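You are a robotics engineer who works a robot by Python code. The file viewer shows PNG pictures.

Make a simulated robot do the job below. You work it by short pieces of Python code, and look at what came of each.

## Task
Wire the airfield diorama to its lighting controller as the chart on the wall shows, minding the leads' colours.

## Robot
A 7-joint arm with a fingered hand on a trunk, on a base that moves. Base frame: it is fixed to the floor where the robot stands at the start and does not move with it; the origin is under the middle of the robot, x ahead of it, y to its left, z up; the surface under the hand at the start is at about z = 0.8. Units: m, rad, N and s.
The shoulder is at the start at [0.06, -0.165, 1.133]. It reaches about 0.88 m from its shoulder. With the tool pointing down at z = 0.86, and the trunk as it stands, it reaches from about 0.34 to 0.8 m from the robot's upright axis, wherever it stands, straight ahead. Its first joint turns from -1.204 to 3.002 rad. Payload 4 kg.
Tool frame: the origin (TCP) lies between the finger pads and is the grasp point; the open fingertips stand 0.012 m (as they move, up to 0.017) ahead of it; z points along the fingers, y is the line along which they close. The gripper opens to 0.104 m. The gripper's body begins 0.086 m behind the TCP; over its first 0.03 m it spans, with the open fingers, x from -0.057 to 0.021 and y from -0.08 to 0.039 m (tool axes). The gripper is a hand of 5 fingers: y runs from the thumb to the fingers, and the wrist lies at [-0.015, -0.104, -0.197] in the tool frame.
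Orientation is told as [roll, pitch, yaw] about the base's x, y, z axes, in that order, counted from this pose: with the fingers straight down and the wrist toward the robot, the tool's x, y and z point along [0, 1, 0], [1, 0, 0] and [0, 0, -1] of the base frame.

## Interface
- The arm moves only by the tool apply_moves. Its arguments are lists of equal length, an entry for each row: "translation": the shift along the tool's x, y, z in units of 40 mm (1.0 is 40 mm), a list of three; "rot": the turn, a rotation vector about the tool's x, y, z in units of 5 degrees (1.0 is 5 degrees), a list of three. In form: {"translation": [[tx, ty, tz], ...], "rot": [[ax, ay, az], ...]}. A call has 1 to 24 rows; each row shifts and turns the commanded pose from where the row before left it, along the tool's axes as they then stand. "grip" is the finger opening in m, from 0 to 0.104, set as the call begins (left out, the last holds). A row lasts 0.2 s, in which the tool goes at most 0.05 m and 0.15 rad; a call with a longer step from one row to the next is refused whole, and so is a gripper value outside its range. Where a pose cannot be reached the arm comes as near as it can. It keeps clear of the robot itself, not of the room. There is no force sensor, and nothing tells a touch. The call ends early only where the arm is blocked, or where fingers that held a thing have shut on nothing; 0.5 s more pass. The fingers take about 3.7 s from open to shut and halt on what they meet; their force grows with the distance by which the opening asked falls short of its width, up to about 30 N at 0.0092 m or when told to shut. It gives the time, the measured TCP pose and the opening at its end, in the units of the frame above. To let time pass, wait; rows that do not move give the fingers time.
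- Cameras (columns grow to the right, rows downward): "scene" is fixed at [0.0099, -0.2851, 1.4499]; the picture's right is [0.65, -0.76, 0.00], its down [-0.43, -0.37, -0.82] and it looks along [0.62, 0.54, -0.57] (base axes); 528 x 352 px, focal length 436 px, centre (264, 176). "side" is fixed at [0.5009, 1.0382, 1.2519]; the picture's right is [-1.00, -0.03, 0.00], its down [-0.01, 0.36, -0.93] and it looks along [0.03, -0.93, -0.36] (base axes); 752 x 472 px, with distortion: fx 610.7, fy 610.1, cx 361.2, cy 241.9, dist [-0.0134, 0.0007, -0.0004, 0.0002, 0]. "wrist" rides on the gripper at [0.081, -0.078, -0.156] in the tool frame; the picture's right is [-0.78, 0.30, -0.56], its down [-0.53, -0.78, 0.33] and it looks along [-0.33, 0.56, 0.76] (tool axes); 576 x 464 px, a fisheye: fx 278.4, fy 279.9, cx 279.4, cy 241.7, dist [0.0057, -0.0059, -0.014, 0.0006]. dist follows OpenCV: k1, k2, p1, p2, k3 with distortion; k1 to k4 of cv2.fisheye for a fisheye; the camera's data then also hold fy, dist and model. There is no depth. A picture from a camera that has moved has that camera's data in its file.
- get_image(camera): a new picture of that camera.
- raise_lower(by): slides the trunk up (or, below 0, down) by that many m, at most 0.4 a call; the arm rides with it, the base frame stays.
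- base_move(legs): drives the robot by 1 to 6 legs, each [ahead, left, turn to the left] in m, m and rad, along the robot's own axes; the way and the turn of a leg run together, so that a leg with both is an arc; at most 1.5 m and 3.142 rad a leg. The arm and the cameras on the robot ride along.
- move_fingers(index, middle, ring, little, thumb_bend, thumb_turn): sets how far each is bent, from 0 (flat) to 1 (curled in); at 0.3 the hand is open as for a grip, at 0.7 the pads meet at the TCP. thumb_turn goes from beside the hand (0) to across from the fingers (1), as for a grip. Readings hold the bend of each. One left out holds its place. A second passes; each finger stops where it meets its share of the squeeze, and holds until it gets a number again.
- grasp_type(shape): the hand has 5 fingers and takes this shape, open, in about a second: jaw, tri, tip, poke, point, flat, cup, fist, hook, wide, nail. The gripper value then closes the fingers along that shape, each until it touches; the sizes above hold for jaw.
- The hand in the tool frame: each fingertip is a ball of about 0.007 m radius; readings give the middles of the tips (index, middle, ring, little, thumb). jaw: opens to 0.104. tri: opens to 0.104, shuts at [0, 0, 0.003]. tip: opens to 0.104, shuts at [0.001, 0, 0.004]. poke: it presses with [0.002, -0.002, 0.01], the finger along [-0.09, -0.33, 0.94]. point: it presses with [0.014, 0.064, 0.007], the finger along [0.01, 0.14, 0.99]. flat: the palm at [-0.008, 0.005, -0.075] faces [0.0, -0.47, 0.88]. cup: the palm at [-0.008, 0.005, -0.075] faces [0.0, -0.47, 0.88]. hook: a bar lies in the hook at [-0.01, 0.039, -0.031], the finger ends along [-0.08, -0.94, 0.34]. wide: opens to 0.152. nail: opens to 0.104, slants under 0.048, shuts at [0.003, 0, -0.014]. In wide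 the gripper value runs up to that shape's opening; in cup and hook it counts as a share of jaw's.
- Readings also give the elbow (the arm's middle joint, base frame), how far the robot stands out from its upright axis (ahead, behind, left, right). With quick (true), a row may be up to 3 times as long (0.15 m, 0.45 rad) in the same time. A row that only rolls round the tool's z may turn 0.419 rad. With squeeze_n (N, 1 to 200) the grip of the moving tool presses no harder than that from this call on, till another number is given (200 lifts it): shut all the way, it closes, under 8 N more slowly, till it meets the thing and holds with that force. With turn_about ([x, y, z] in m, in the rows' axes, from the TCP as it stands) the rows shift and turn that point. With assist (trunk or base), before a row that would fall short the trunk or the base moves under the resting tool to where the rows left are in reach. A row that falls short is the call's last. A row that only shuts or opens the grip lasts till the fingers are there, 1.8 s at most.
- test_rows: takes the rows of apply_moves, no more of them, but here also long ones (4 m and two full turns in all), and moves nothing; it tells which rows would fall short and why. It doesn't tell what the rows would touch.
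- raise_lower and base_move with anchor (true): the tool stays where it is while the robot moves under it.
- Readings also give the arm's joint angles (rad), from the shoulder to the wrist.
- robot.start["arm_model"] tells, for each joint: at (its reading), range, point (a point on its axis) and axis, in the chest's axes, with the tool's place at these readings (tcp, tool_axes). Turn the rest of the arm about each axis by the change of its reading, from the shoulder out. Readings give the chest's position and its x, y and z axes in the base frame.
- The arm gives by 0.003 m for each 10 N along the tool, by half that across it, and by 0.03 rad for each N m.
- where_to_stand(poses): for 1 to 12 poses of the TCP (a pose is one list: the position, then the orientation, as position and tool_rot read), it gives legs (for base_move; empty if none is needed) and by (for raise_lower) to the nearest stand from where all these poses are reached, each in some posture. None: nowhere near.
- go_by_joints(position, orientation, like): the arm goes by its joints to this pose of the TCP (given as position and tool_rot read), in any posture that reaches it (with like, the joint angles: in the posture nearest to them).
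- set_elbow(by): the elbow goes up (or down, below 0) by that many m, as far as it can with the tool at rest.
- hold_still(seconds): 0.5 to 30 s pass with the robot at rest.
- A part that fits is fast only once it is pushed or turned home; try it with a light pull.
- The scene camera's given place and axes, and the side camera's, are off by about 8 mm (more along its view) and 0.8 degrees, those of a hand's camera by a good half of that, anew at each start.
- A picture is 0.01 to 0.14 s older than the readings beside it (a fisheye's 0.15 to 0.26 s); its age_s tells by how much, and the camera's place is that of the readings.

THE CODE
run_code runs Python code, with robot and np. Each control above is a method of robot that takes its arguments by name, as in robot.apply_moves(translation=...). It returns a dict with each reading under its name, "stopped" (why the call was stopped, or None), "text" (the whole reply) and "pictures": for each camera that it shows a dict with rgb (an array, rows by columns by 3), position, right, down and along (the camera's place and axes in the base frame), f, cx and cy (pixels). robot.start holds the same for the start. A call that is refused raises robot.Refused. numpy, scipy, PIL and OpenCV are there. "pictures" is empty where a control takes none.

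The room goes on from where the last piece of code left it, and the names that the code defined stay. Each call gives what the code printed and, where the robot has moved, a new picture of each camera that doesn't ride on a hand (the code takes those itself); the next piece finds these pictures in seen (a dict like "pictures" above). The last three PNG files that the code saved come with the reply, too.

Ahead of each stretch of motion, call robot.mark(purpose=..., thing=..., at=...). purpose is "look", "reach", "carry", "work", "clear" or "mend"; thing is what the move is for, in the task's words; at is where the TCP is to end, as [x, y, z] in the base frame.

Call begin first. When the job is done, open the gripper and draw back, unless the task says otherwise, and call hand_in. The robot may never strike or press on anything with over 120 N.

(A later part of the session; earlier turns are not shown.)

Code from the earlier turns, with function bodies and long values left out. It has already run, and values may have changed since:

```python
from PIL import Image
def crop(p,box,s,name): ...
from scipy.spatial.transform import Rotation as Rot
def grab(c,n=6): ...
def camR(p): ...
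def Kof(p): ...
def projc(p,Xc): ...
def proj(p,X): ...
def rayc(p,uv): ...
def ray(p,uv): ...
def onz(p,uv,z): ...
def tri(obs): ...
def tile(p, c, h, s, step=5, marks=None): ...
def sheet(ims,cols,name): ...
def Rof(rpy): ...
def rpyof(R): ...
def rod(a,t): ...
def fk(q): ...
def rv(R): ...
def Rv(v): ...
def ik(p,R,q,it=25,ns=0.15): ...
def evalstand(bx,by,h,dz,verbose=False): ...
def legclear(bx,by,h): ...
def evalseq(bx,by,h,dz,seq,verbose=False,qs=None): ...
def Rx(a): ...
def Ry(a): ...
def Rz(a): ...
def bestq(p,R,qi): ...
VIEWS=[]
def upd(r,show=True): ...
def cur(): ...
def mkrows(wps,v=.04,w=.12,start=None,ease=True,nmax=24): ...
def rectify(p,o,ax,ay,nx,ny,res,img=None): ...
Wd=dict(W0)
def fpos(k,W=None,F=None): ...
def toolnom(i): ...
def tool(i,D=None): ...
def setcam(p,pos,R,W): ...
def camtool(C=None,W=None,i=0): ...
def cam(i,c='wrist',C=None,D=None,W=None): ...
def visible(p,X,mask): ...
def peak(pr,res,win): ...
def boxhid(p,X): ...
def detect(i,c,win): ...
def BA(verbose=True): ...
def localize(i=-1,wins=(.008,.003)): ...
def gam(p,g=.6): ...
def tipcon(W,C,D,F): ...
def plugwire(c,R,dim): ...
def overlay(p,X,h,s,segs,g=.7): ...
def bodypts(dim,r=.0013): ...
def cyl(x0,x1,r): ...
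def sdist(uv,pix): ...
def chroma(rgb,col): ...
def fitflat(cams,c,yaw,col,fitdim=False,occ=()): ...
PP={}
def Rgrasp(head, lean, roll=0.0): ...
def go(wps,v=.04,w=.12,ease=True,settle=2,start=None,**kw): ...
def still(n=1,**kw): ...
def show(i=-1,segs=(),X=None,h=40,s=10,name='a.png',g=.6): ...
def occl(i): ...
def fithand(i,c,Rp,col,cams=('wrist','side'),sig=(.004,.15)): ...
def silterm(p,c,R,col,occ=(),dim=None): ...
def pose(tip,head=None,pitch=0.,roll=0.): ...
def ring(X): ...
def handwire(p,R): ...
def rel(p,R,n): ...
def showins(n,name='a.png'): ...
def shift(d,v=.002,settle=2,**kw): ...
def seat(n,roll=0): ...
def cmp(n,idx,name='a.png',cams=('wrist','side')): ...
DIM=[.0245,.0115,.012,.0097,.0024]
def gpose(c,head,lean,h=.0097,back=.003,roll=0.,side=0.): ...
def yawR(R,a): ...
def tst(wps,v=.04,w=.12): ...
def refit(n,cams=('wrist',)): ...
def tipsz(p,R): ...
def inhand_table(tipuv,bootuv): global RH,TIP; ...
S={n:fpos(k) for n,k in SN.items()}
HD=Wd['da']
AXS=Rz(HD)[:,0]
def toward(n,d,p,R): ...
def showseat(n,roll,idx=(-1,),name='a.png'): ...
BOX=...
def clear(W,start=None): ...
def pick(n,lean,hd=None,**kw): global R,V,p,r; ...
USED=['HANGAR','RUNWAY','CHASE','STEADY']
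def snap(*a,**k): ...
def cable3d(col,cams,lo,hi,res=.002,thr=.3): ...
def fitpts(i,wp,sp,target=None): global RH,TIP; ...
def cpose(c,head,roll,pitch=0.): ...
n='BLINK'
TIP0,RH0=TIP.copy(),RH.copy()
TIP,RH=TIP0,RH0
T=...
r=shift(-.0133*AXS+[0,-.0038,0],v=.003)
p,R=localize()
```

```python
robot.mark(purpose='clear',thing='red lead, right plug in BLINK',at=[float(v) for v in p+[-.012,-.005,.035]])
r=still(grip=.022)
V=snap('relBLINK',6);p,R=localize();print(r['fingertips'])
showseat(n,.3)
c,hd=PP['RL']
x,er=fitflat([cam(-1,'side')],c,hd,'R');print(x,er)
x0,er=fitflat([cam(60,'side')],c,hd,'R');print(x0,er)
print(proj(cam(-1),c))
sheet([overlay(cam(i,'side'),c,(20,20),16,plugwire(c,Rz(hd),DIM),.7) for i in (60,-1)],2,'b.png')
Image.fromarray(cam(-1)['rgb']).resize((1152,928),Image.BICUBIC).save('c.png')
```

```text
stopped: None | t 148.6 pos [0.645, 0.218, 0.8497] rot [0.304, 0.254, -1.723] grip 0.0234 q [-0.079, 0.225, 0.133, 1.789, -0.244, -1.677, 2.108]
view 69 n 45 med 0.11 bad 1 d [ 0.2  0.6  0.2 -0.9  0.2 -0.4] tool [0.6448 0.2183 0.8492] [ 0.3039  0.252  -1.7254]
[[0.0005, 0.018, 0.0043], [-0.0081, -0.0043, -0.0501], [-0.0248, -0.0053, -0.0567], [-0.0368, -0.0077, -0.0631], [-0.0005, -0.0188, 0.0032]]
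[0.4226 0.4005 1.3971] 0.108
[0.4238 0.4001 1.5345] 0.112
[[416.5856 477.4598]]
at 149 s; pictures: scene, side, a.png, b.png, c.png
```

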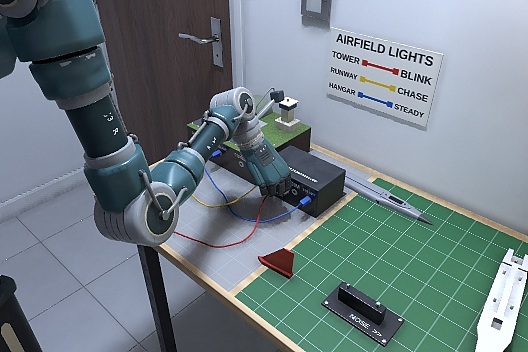

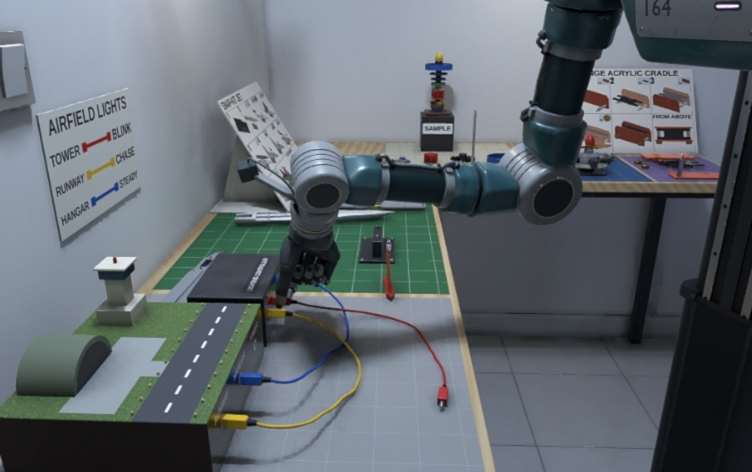

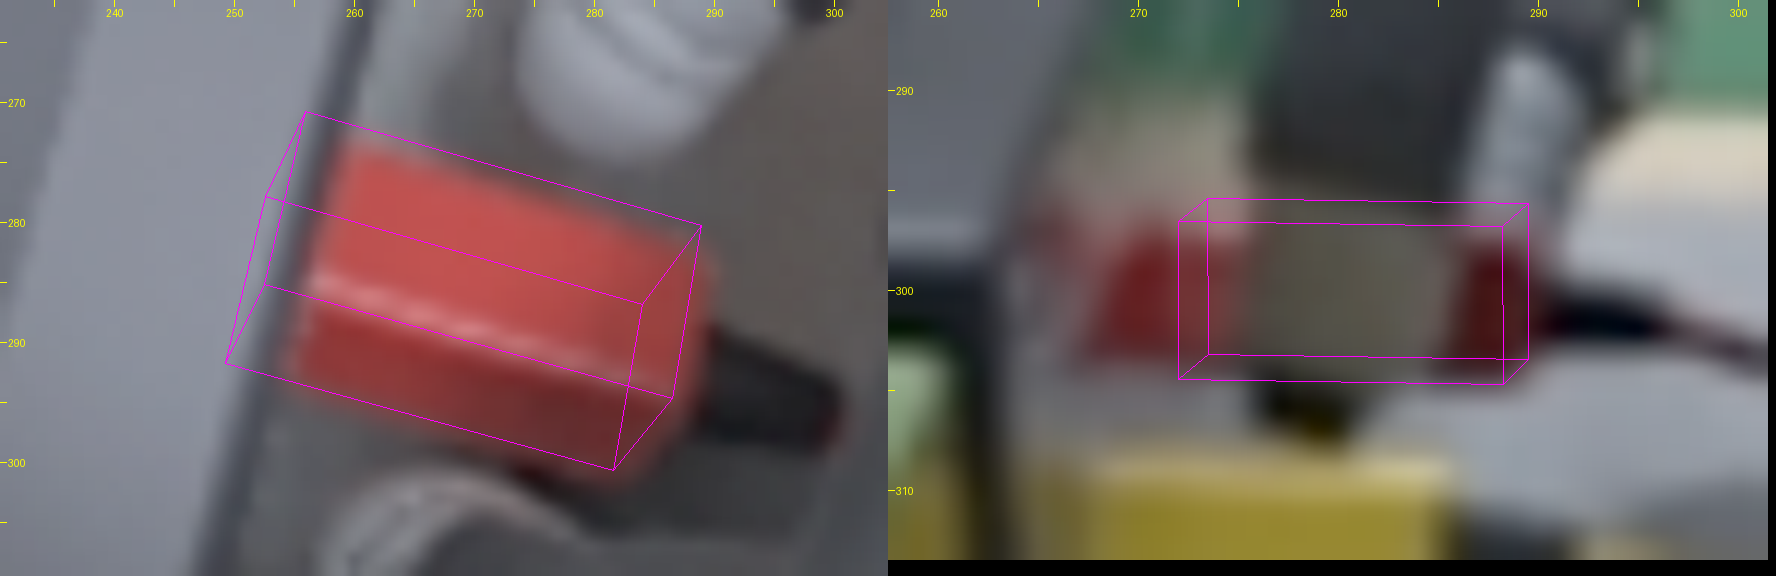

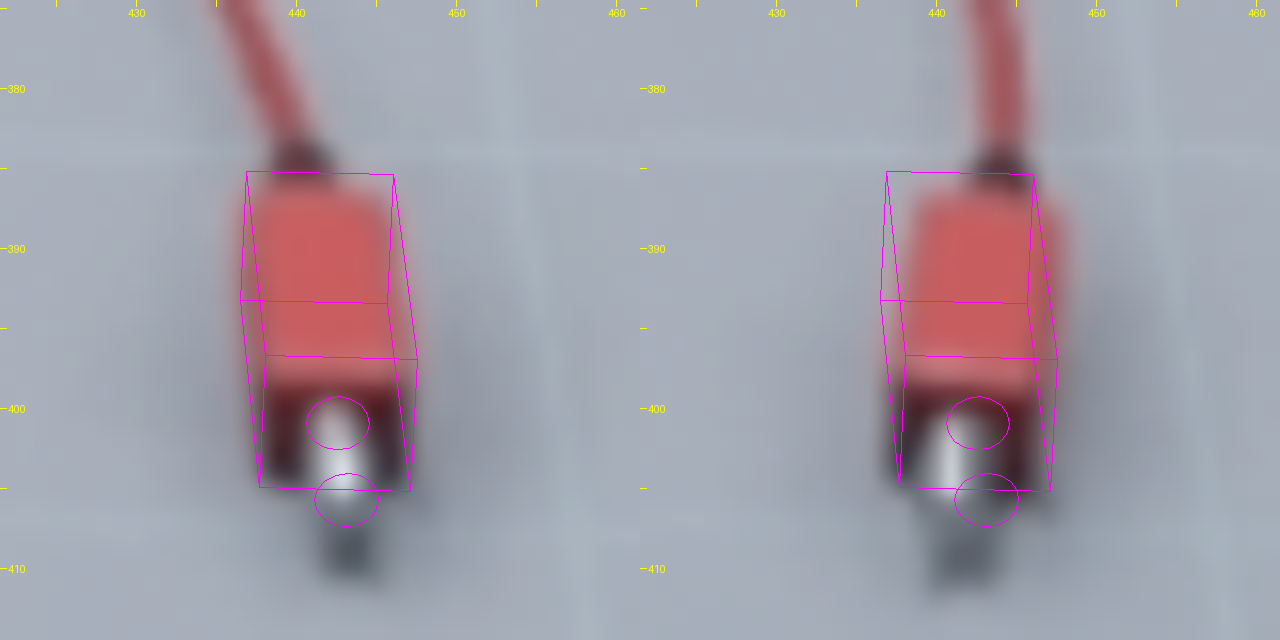

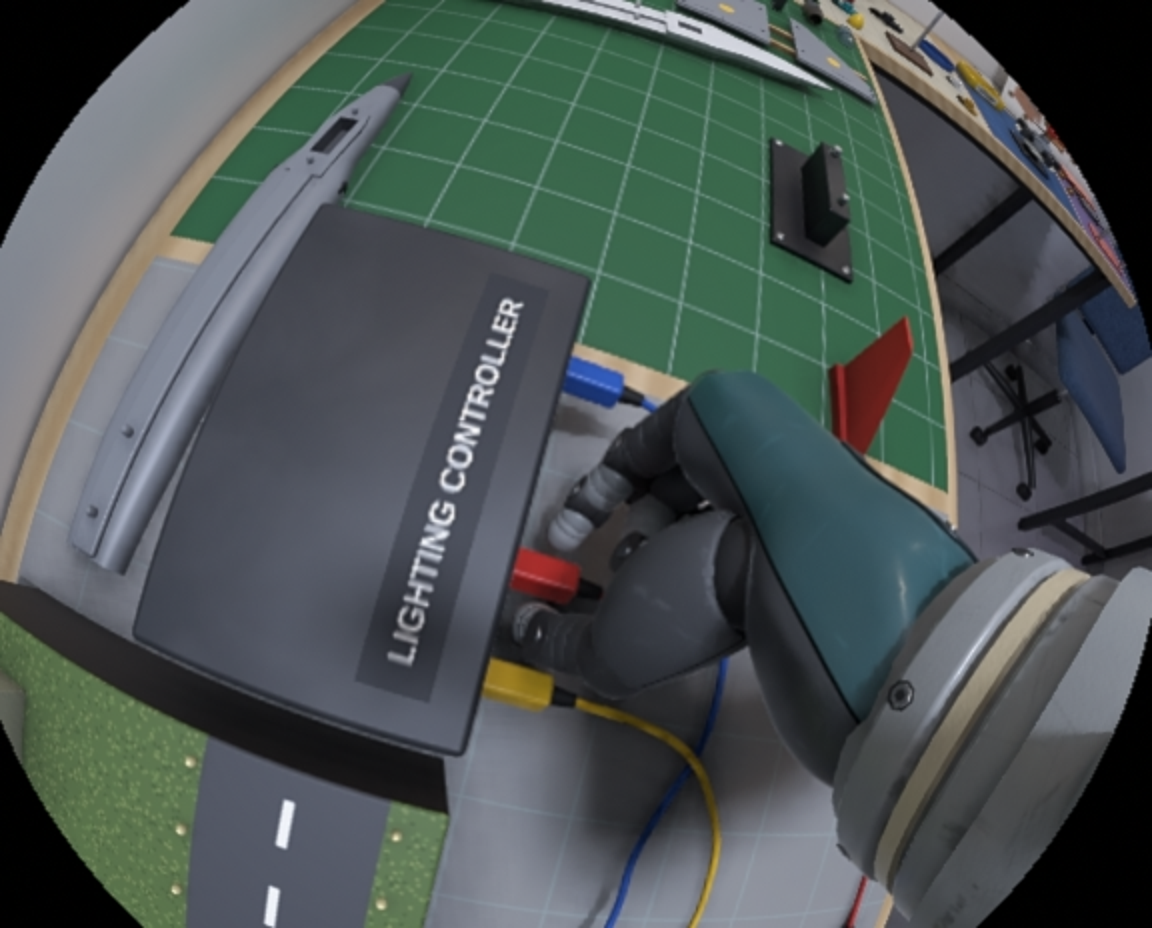

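```python
PP['RL']=(np.array([.4226,.4032,Wd['zt']+.006]),1.40);c,hd=PP['RL']
BOX['rblink']=(np.array([.6,.212,.838]),np.array([.663,.226,.852]))
LL=np.radians(21)
g=gpose(c,hd-.06,LL,h=.028,back=.002);gd=gpose(c,hd-.06,LL,h=.0085,back=.002)
from scipy.spatial.transform import Slerp
sl=Slerp([0,1],Rot.from_matrix([R,g[1]]))
W=[(p+[-.012,-.008,.035],R),(np.array([.57,.26,.905]),sl(.3).as_matrix()),(np.array([.45,.375,.885]),sl(.88).as_matrix()),g]
clear(W,(p,R));tst(W,v=.035,w=.13);tst(W+[gd],v=.035,w=.13)
```

```text
{'dio': 0.051, 'ctl': 0.007, 'fin': 0.112, 'fin2': 0.105, 'fin3': 0.102, 'nose': 0.222, 'ychase': 0.014, 'yrun': 0.2, 'rblink': 0.018}
15 every row is in reach
15 every row is in reach
at 149 s; pictures: scene, side
```

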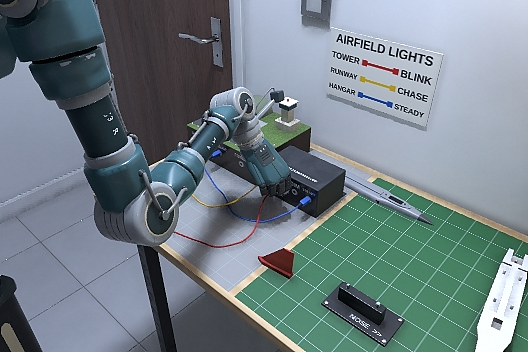

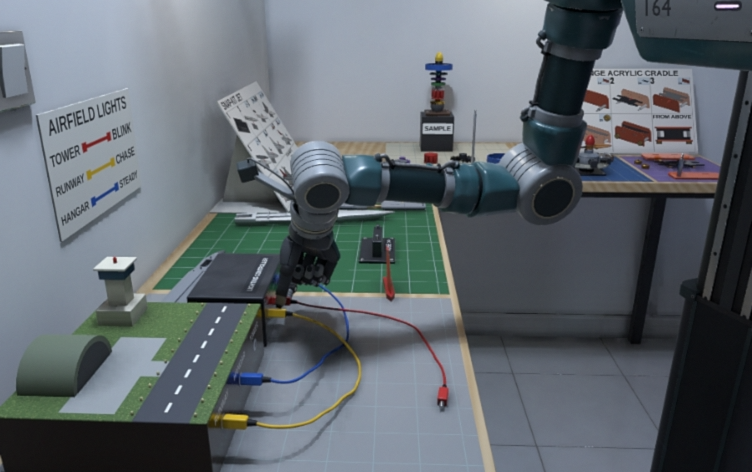

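```python
W[0]=(p+[-.012,-.004,.035],R)
robot.mark(purpose='reach',thing='red lead, left plug',at=[float(v) for v in gd[0]])
r=go(W,v=.03,w=.13,start=(p,R),settle=2,grip=.025)
V=snap('overRL',6);p,R=localize();print(tipsz(p,R))
refit('RL')
```

```text
stopped: None | t 152.1 pos [0.4203, 0.3988, 0.8304] rot [0.365, -0.001, -0.226] grip 0.0249 q [-0.6, 0.506, -0.564, 2.131, -0.644, -0.986, 1.747]
view 70 n 25 med 0.09 bad 0 d [-0.4  0.2  0.5 -0.2 -4.2 -5. ] tool [0.4204 0.3992 0.8309] [ 0.3665 -0.0053 -0.2309]
[[0.4401 0.3955 0.0277]
 [0.4008 0.4051 0.0285]]
RL [0.4239 0.4041 1.4373] 0.123 moved [0.0013 0.0009]
at 152 s; pictures: scene, side, a.png
```

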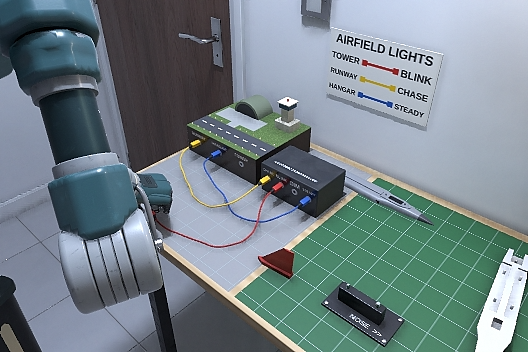

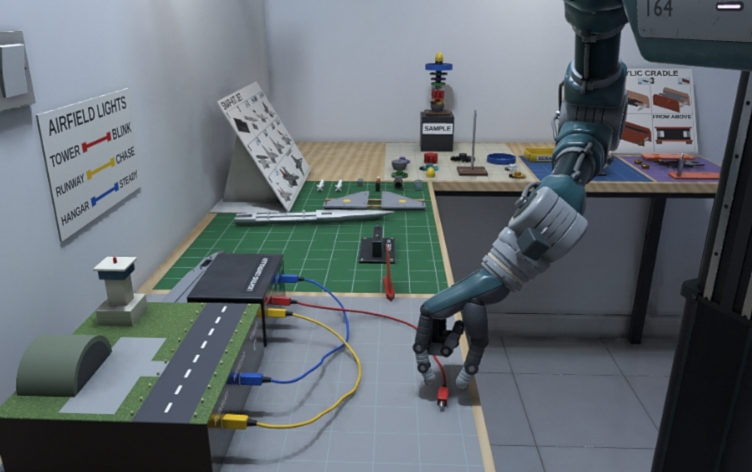

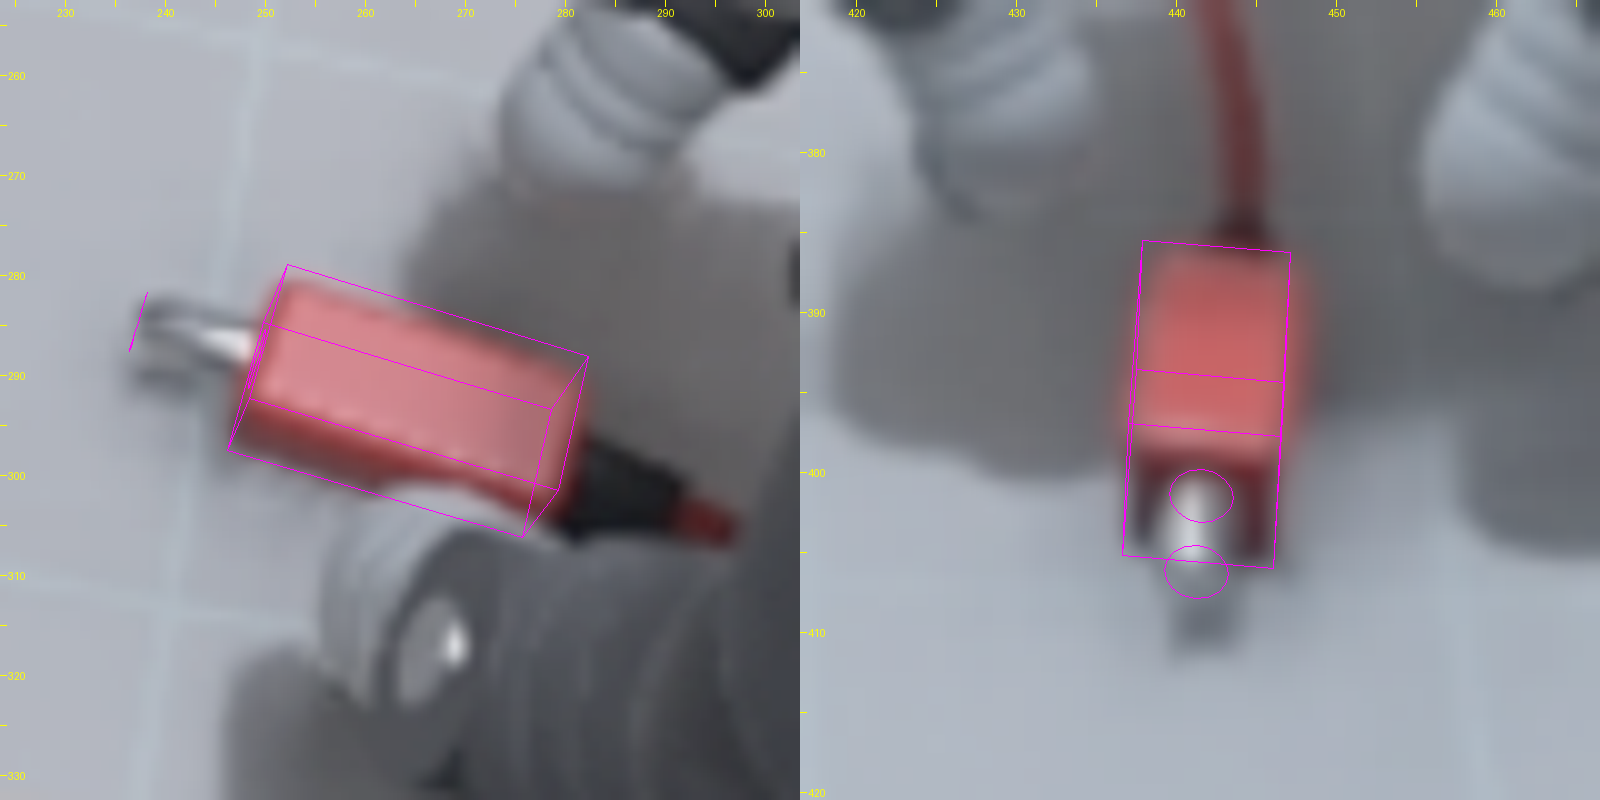

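```python
PP['RL']=(np.array([.4235,.4039,Wd['zt']+.006]),1.42)
pick('RL',LL,hd=1.34,back=.0017)
print(r['stopped'])
```

```text
4 every row is in reach
stopped: None | t 153.2 pos [0.4218, 0.4004, 0.8131] rot [0.365, -0.001, -0.228] grip 0.0251 q [-0.585, 0.487, -0.56, 2.068, -0.656, -0.944, 1.766]
view 71 n 27 med 0.13 bad 0 d [-0.4 -0.2  2.3  0.4  0.2  0. ] tool [0.4219 0.4    0.8152] [ 0.3668  0.0003 -0.2278]
[[0.4416 0.3964 0.0119]
 [0.4022 0.4058 0.0129]]
off [-0.003   0.0011  0.    ]
None
at 153 s; pictures: scene, side, a.png
```

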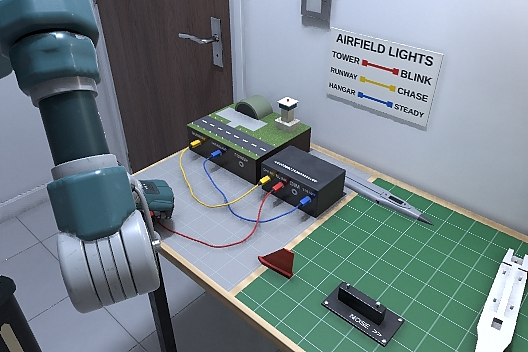

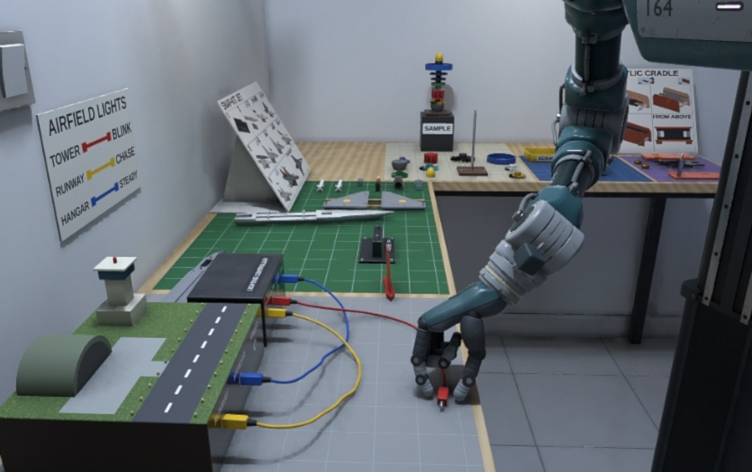

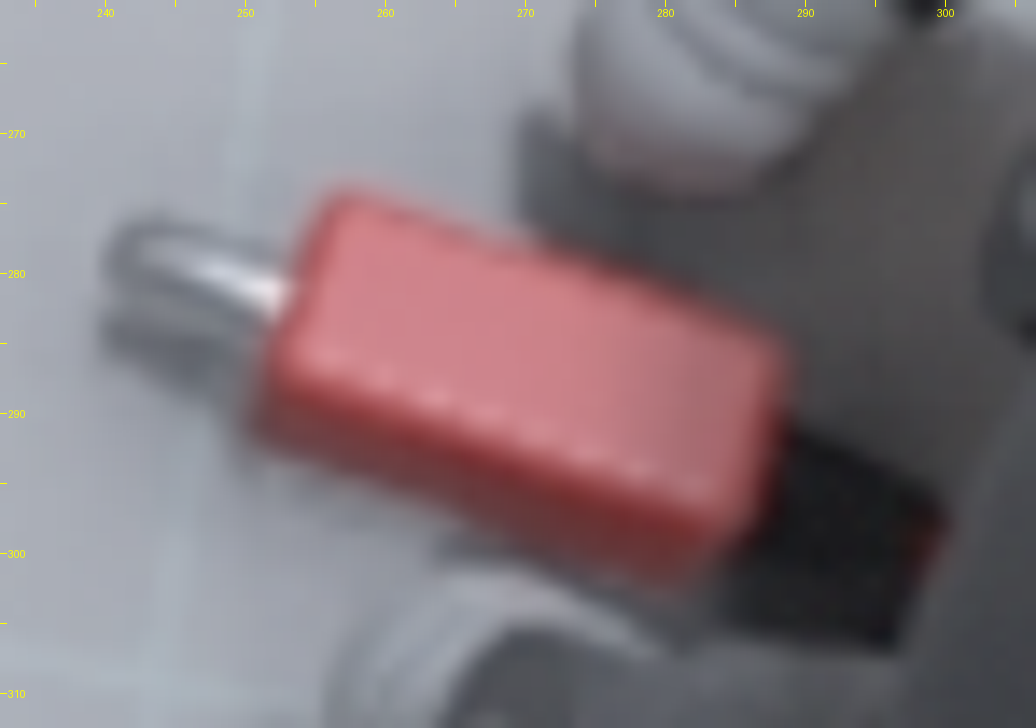

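```python
V=snap('atRL2',6);p,R=localize();t=tipsz(p,R);print(t)
t3=t+[0,0,Wd['zt']]
sg=[]
for X in t3:
    a=np.linspace(0,2*np.pi,25);cs=cam(-1,'side');P=X+.007*(np.outer(np.cos(a),cs['right'])+np.outer(np.sin(a),cs['down']));sg+=list(zip(P[:-1],P[1:]));sg+=[(X,np.r_[X[:2],Wd['zt']])]
c,hd=PP['RL']
sheet([overlay(cam(-1,'side'),c,(36,24),14,sg+plugwire(c,Rz(hd),DIM),.7),overlay(cam(-1),c,(36,24),14,plugwire(c,Rz(hd),DIM),.7)],2,'a.png')
```

```text
view 72 n 28 med 0.14 bad 0 d [-0.4 -0.2  2.3  0.4  0.2 -0.1] tool [0.4219 0.4    0.8152] [ 0.3668  0.0003 -0.2278]
[[0.4416 0.3964 0.0119]
 [0.4022 0.4058 0.0129]]
at 153 s; pictures: none, as the robot has not moved
```

View a.png

```text
The path a.png is not an absolute path, it should start with `/`. Maybe you meant /a.png?
```

```python
sheet([overlay(cam(-1,'side'),c,(36,24),13,sg+plugwire(c,Rz(hd),DIM),.7),overlay(cam(-1),c,(36,24),13,plugwire(c,Rz(hd),DIM),.7)],2,'d.png')
import os;print(os.getcwd(),os.listdir('.'))
```

```text
/workdir/runs/start0 ['now.json', 'wrist.png', '.link', '.new', 'a.png', '.mark', 'c.png', 'scene.png', '.shown', 'd.png', 'printed.txt', 'pics', 'side.png', 'b.png']
at 153 s; pictures: d.png
```

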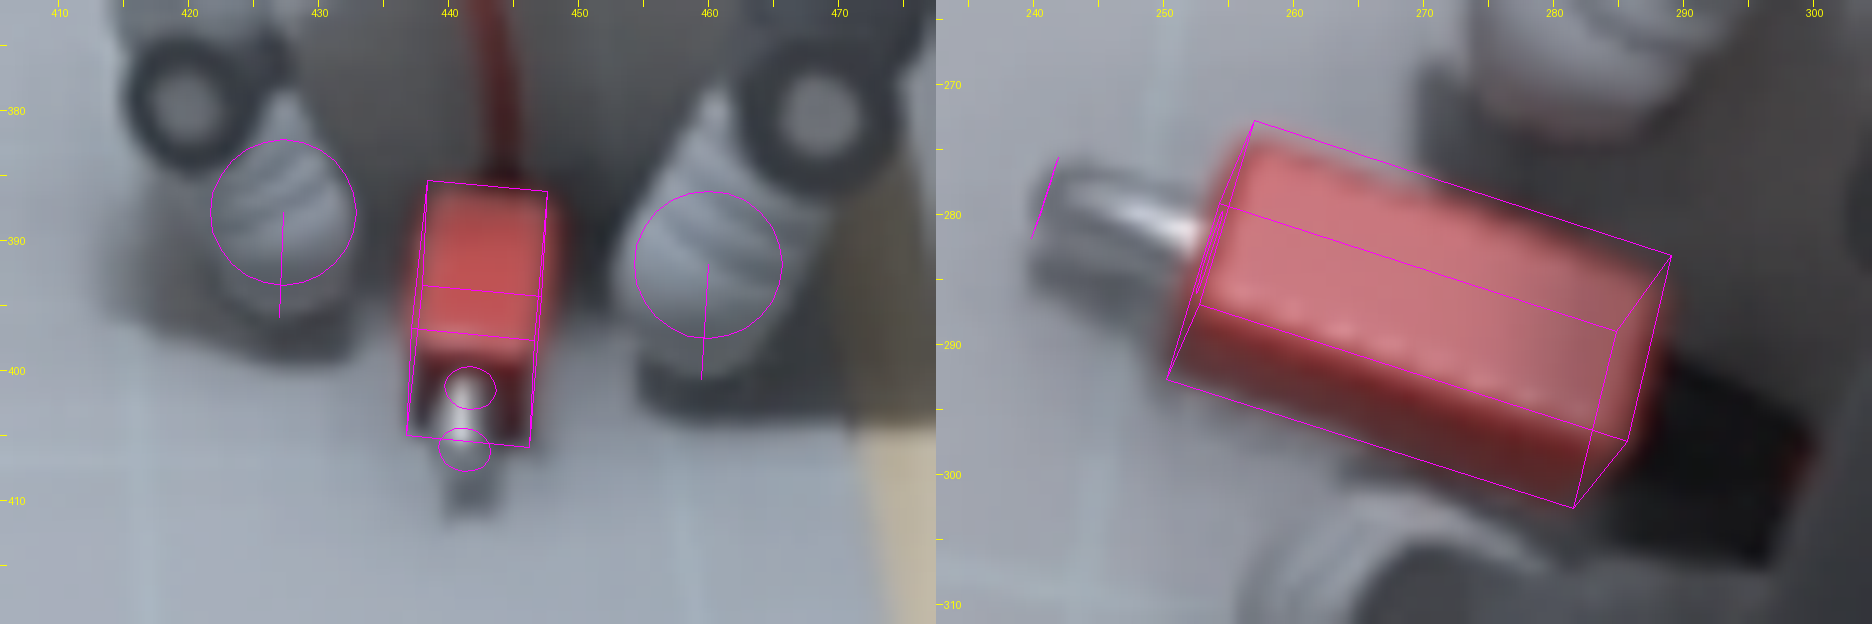

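```python
r=shift(Rz(hd)@[.0009,-.001,-.0032],v=.002,settle=0)
r=still(grip=0.);print(r['fingertips'])
V=snap('gripRL',6);p,R=localize();print(tipsz(p,R))
tile(gam(cam(-1),.6),(270,287),(37,26),14).save('a.png')
overlay(cam(-1,'side'),c,(36,24),13,[],.7).save('b.png')
```

```text
stopped: None | t 153.9 pos [0.4238, 0.4006, 0.8132] rot [0.368, 0.003, -0.227] grip 0.0263 q [-0.579, 0.485, -0.56, 2.065, -0.649, -0.944, 1.763]
stopped: None | t 155.9 pos [0.4229, 0.402, 0.8135] rot [0.37, 0.007, -0.226] grip 0.0016 q [-0.579, 0.487, -0.56, 2.066, -0.646, -0.942, 1.763]
[[0.0022, 0.0056, 0.0037], [-0.0095, -0.0041, -0.0528], [-0.0243, -0.0066, -0.061], [-0.0361, -0.0069, -0.0675], [-0.0004, -0.0142, 0.003]]
view 73 n 27 med 0.11 bad 0 d [-1.2 -0.5 -0.4 -0.4  0.2  0.7] tool [0.422  0.4014 0.8123] [ 0.3702  0.0067 -0.2259]
[[0.4282 0.4034 0.0099]
 [0.4083 0.4053 0.0097]]
at 156 s; pictures: scene, side, a.png, b.png
```

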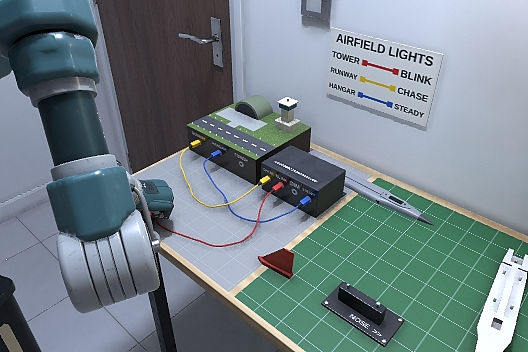

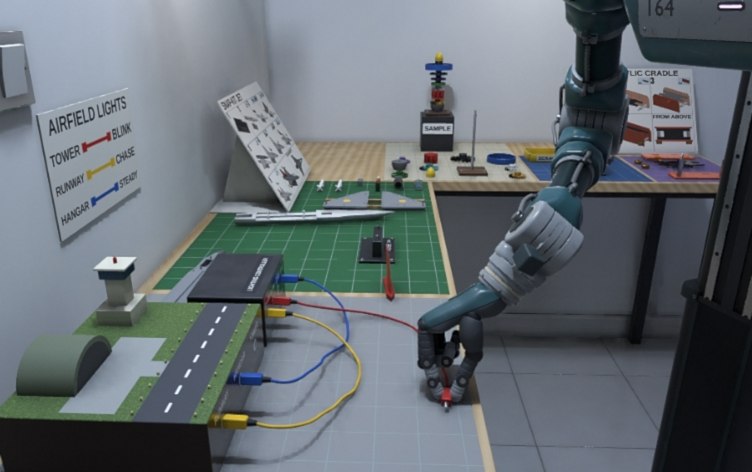

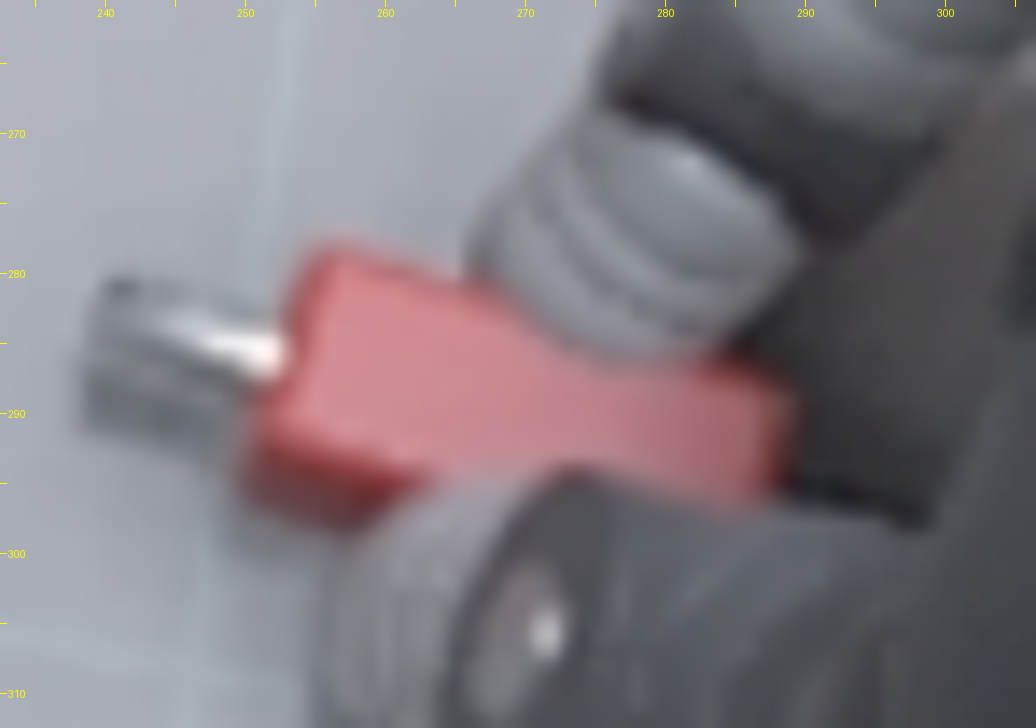

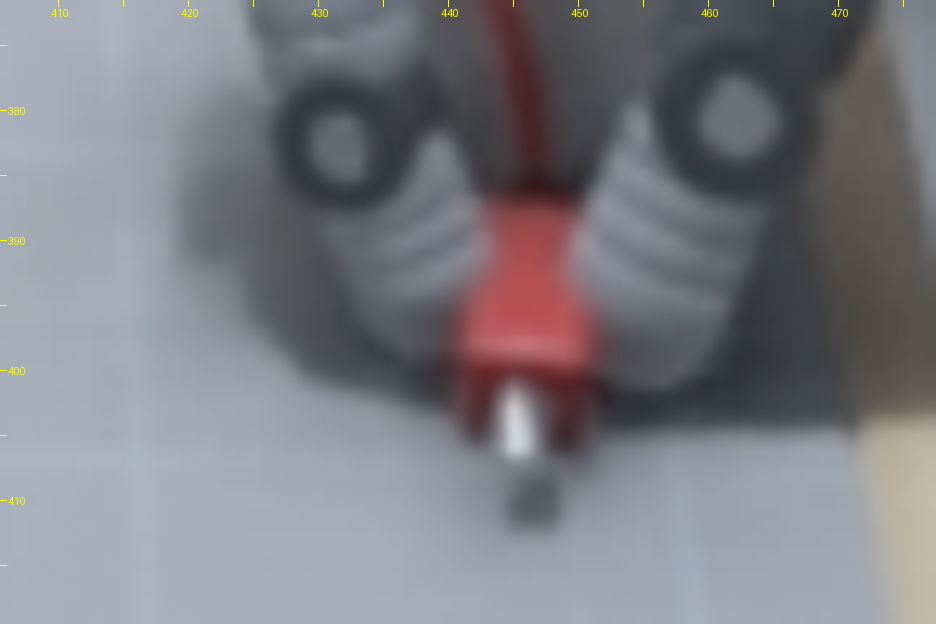

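```python
X,h0=inhand_table((239.6,283.0),(298.3,298.3))
c0=X-Rz(h0)@[.022,0,0];print(c0)
n='TOWER';ROLL=.1
W=[cpose(c0+[.004,0,.04],h0-.06,0),cpose([.46,.405,.885],1.0,.03),cpose([.535,.39,.89],.42,.07),cpose([.59,.358,.872],.05,ROLL),pose(S[n]-.022*AXS+[0,-.001,.005],HD-.02,0,ROLL),pose(S[n]-.007*AXS+[0,-.001,0],HD-.02,0,ROLL)]
clear(W,(p,R));ok=tst(W,v=.025,w=.11)
if ok:
    robot.mark(purpose='carry',thing='red lead, left plug to TOWER socket',at=[float(v) for v in W[-1][0]])
    r=go(W,v=.025,w=.11,start=(p,R),settle=2)
    USED.append(n)
    V=snap('preTOWER',6);p,R=localize();print(rel(p,R,n),r['fingertips'])
    showins(n)
```

```text
len 0.04397335999145998 head 1.4785021017042013 [ 0.0215 -0.0057  0.0154] [ 0.9236 -0.1333  0.3594]
[0.4201 0.4057 0.8057]
{'dio': 0.026, 'ctl': 0.039, 'fin': 0.229, 'fin2': 0.21, 'fin3': 0.184, 'nose': 0.353, 'ychase': 0.039, 'yrun': 0.116, 'rblink': 0.081}
18 every row is in reach
stopped: None | t 160.2 pos [0.6338, 0.3451, 0.8506] rot [0.353, 0.103, -1.748] grip 0.0008 q [0.068, -0.01, -0.119, 1.641, -0.641, -1.799, 2.276]
view 74 n 30 med 0.14 bad 1 d [ 1.   0.4 -0.8 -1.  -0.3 -1.4] tool [0.6338 0.3456 0.8485] [ 0.3538  0.1018 -1.7501]
[-4.8 -2.5 -2.6] [[0.0003, 0.0069, 0.0057], [-0.0098, -0.0015, -0.0589], [-0.0248, -0.0041, -0.0659], [-0.037, -0.0044, -0.0714], [0.0002, -0.0141, 0.0041]]
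at 160 s; pictures: scene, side, a.png
```

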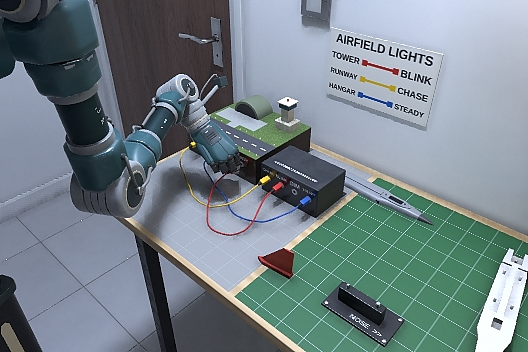

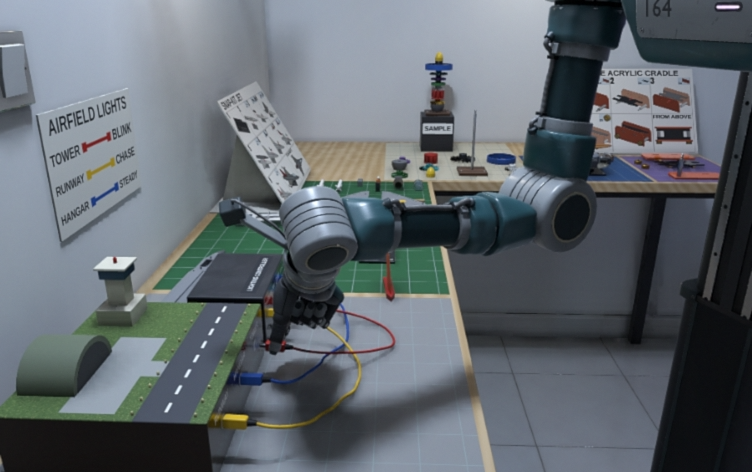

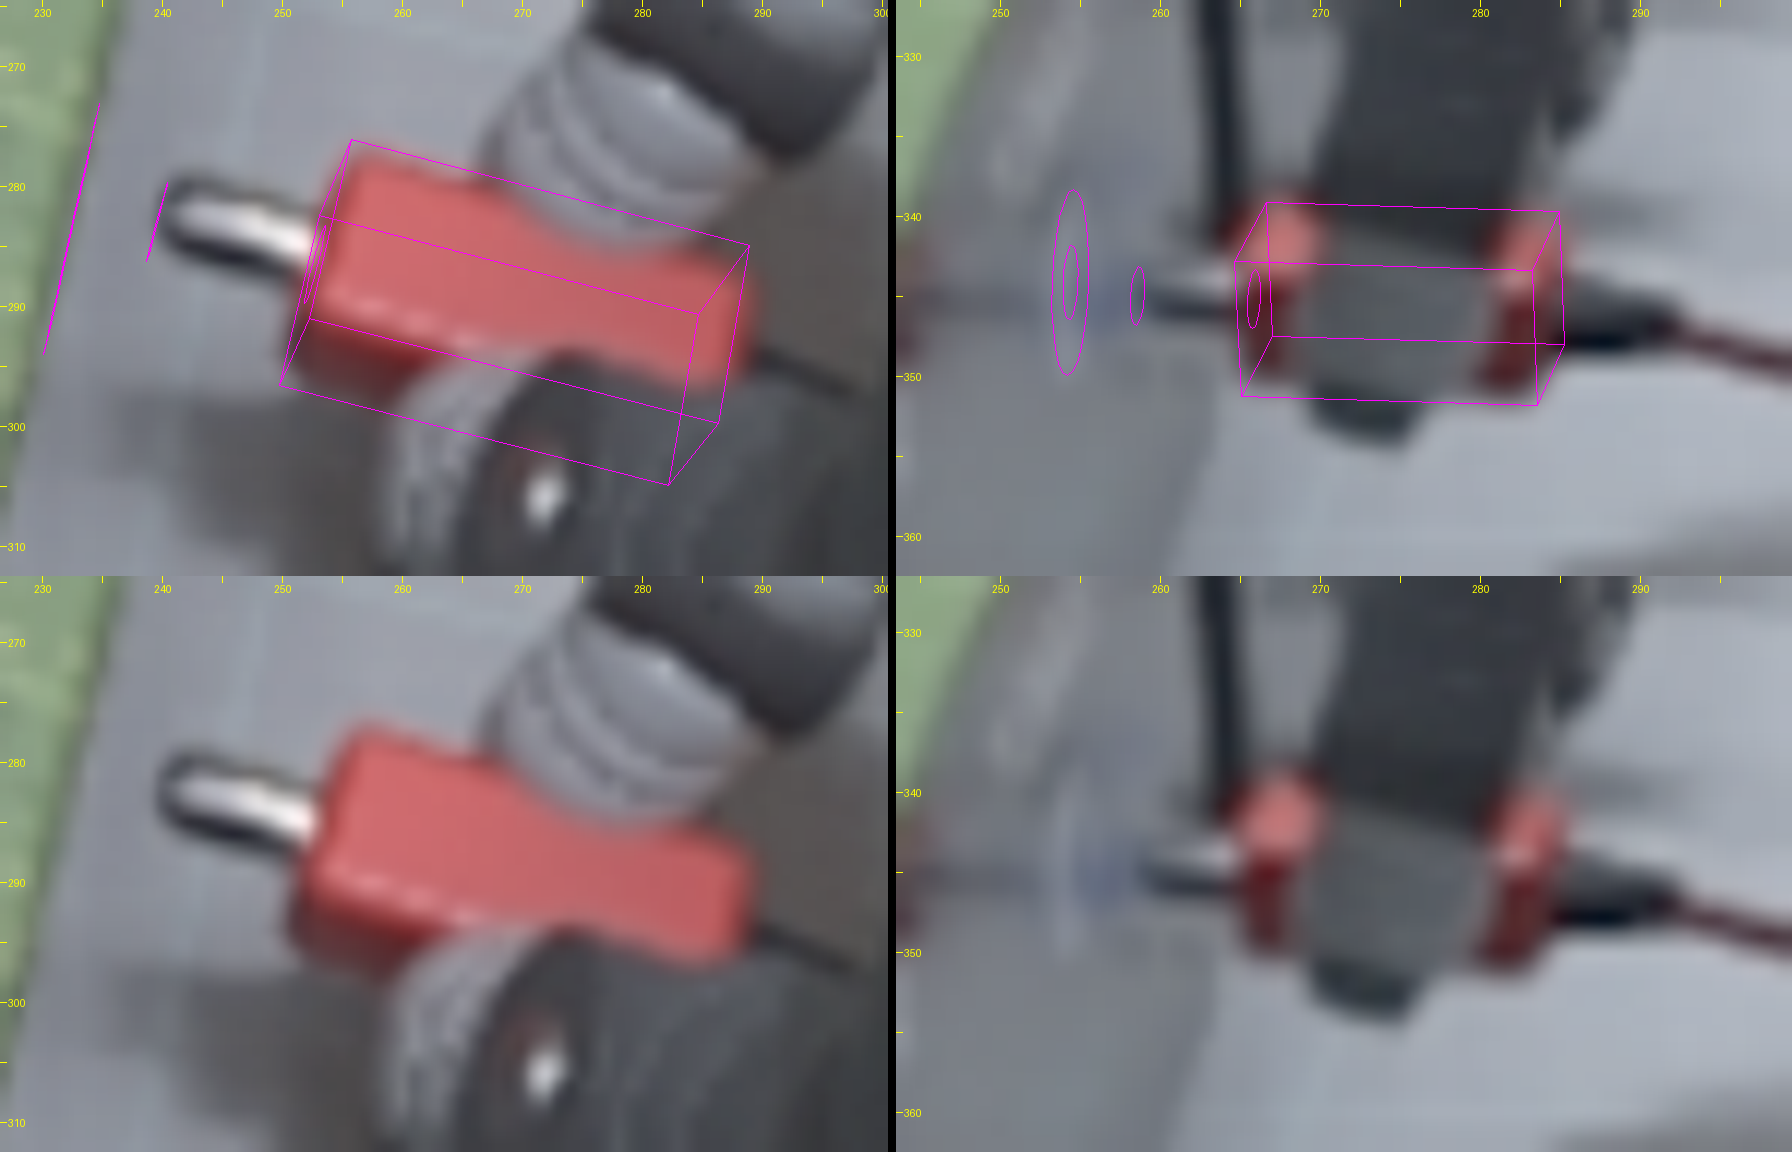

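```python
tip,e=fitpts(-1,dict(tip=(240.0,282.1),fr=(256.0,277.0),rr=(289.2,286.6),flb=(250.4,295.3)),dict(tip=(258.6,344.9),boot=(292.3,346.5)),n)
g=pose(S[n]-.0028*AXS+[0,-.0002,0],HD-.04,0,e[0])
print(g[0]-p,rpyof(g[1]))
r=go([g],v=.002,w=.02,ease=False,start=(p,R),settle=2)
V=snap('mouthTOWER',6);p,R=localize();print(rel(p,R,n))
showins(n)
X=S[n]-.004*AXS;sg=ring(S[n])+[(S[n],S[n]-.02*AXS)]
sheet([overlay(cam(-1),X,(18,12),24,sg,.7),overlay(cam(-1,'side'),X,(12,8),36,sg,.7)],2,'b.png')
```

```text
res [ 0.1  0.1  0.4  0.  -0.6 -0.1  0.3 -0.2  0.3 -0.  -0.7 -0. ] 
tip [0.6598 0.3465 0.8418] rpy [ 0.1426 -0.0008 -0.0737] TIP [ 0.0213 -0.0048  0.0156] axis [ 0.9294 -0.105   0.3538]
tip - socket (along,left,up) mm [-5.1 -3.3 -2.9]
[0.0023 0.0027 0.0029] [ 0.353   0.1017 -1.7378]
stopped: None | t 161.3 pos [0.6355, 0.349, 0.8503] rot [0.356, 0.101, -1.735] grip 0.0009 q [0.075, -0.01, -0.126, 1.641, -0.644, -1.803, 2.265]
view 75 n 29 med 0.18 bad 1 d [ 0.5 -0.1  0.9 -1.  -0.9 -1.3] tool [0.636  0.3493 0.8514] [ 0.3566  0.1004 -1.7368]
[-3.   0.8  0.1]
at 161 s; pictures: scene, side, a.png, b.png
```

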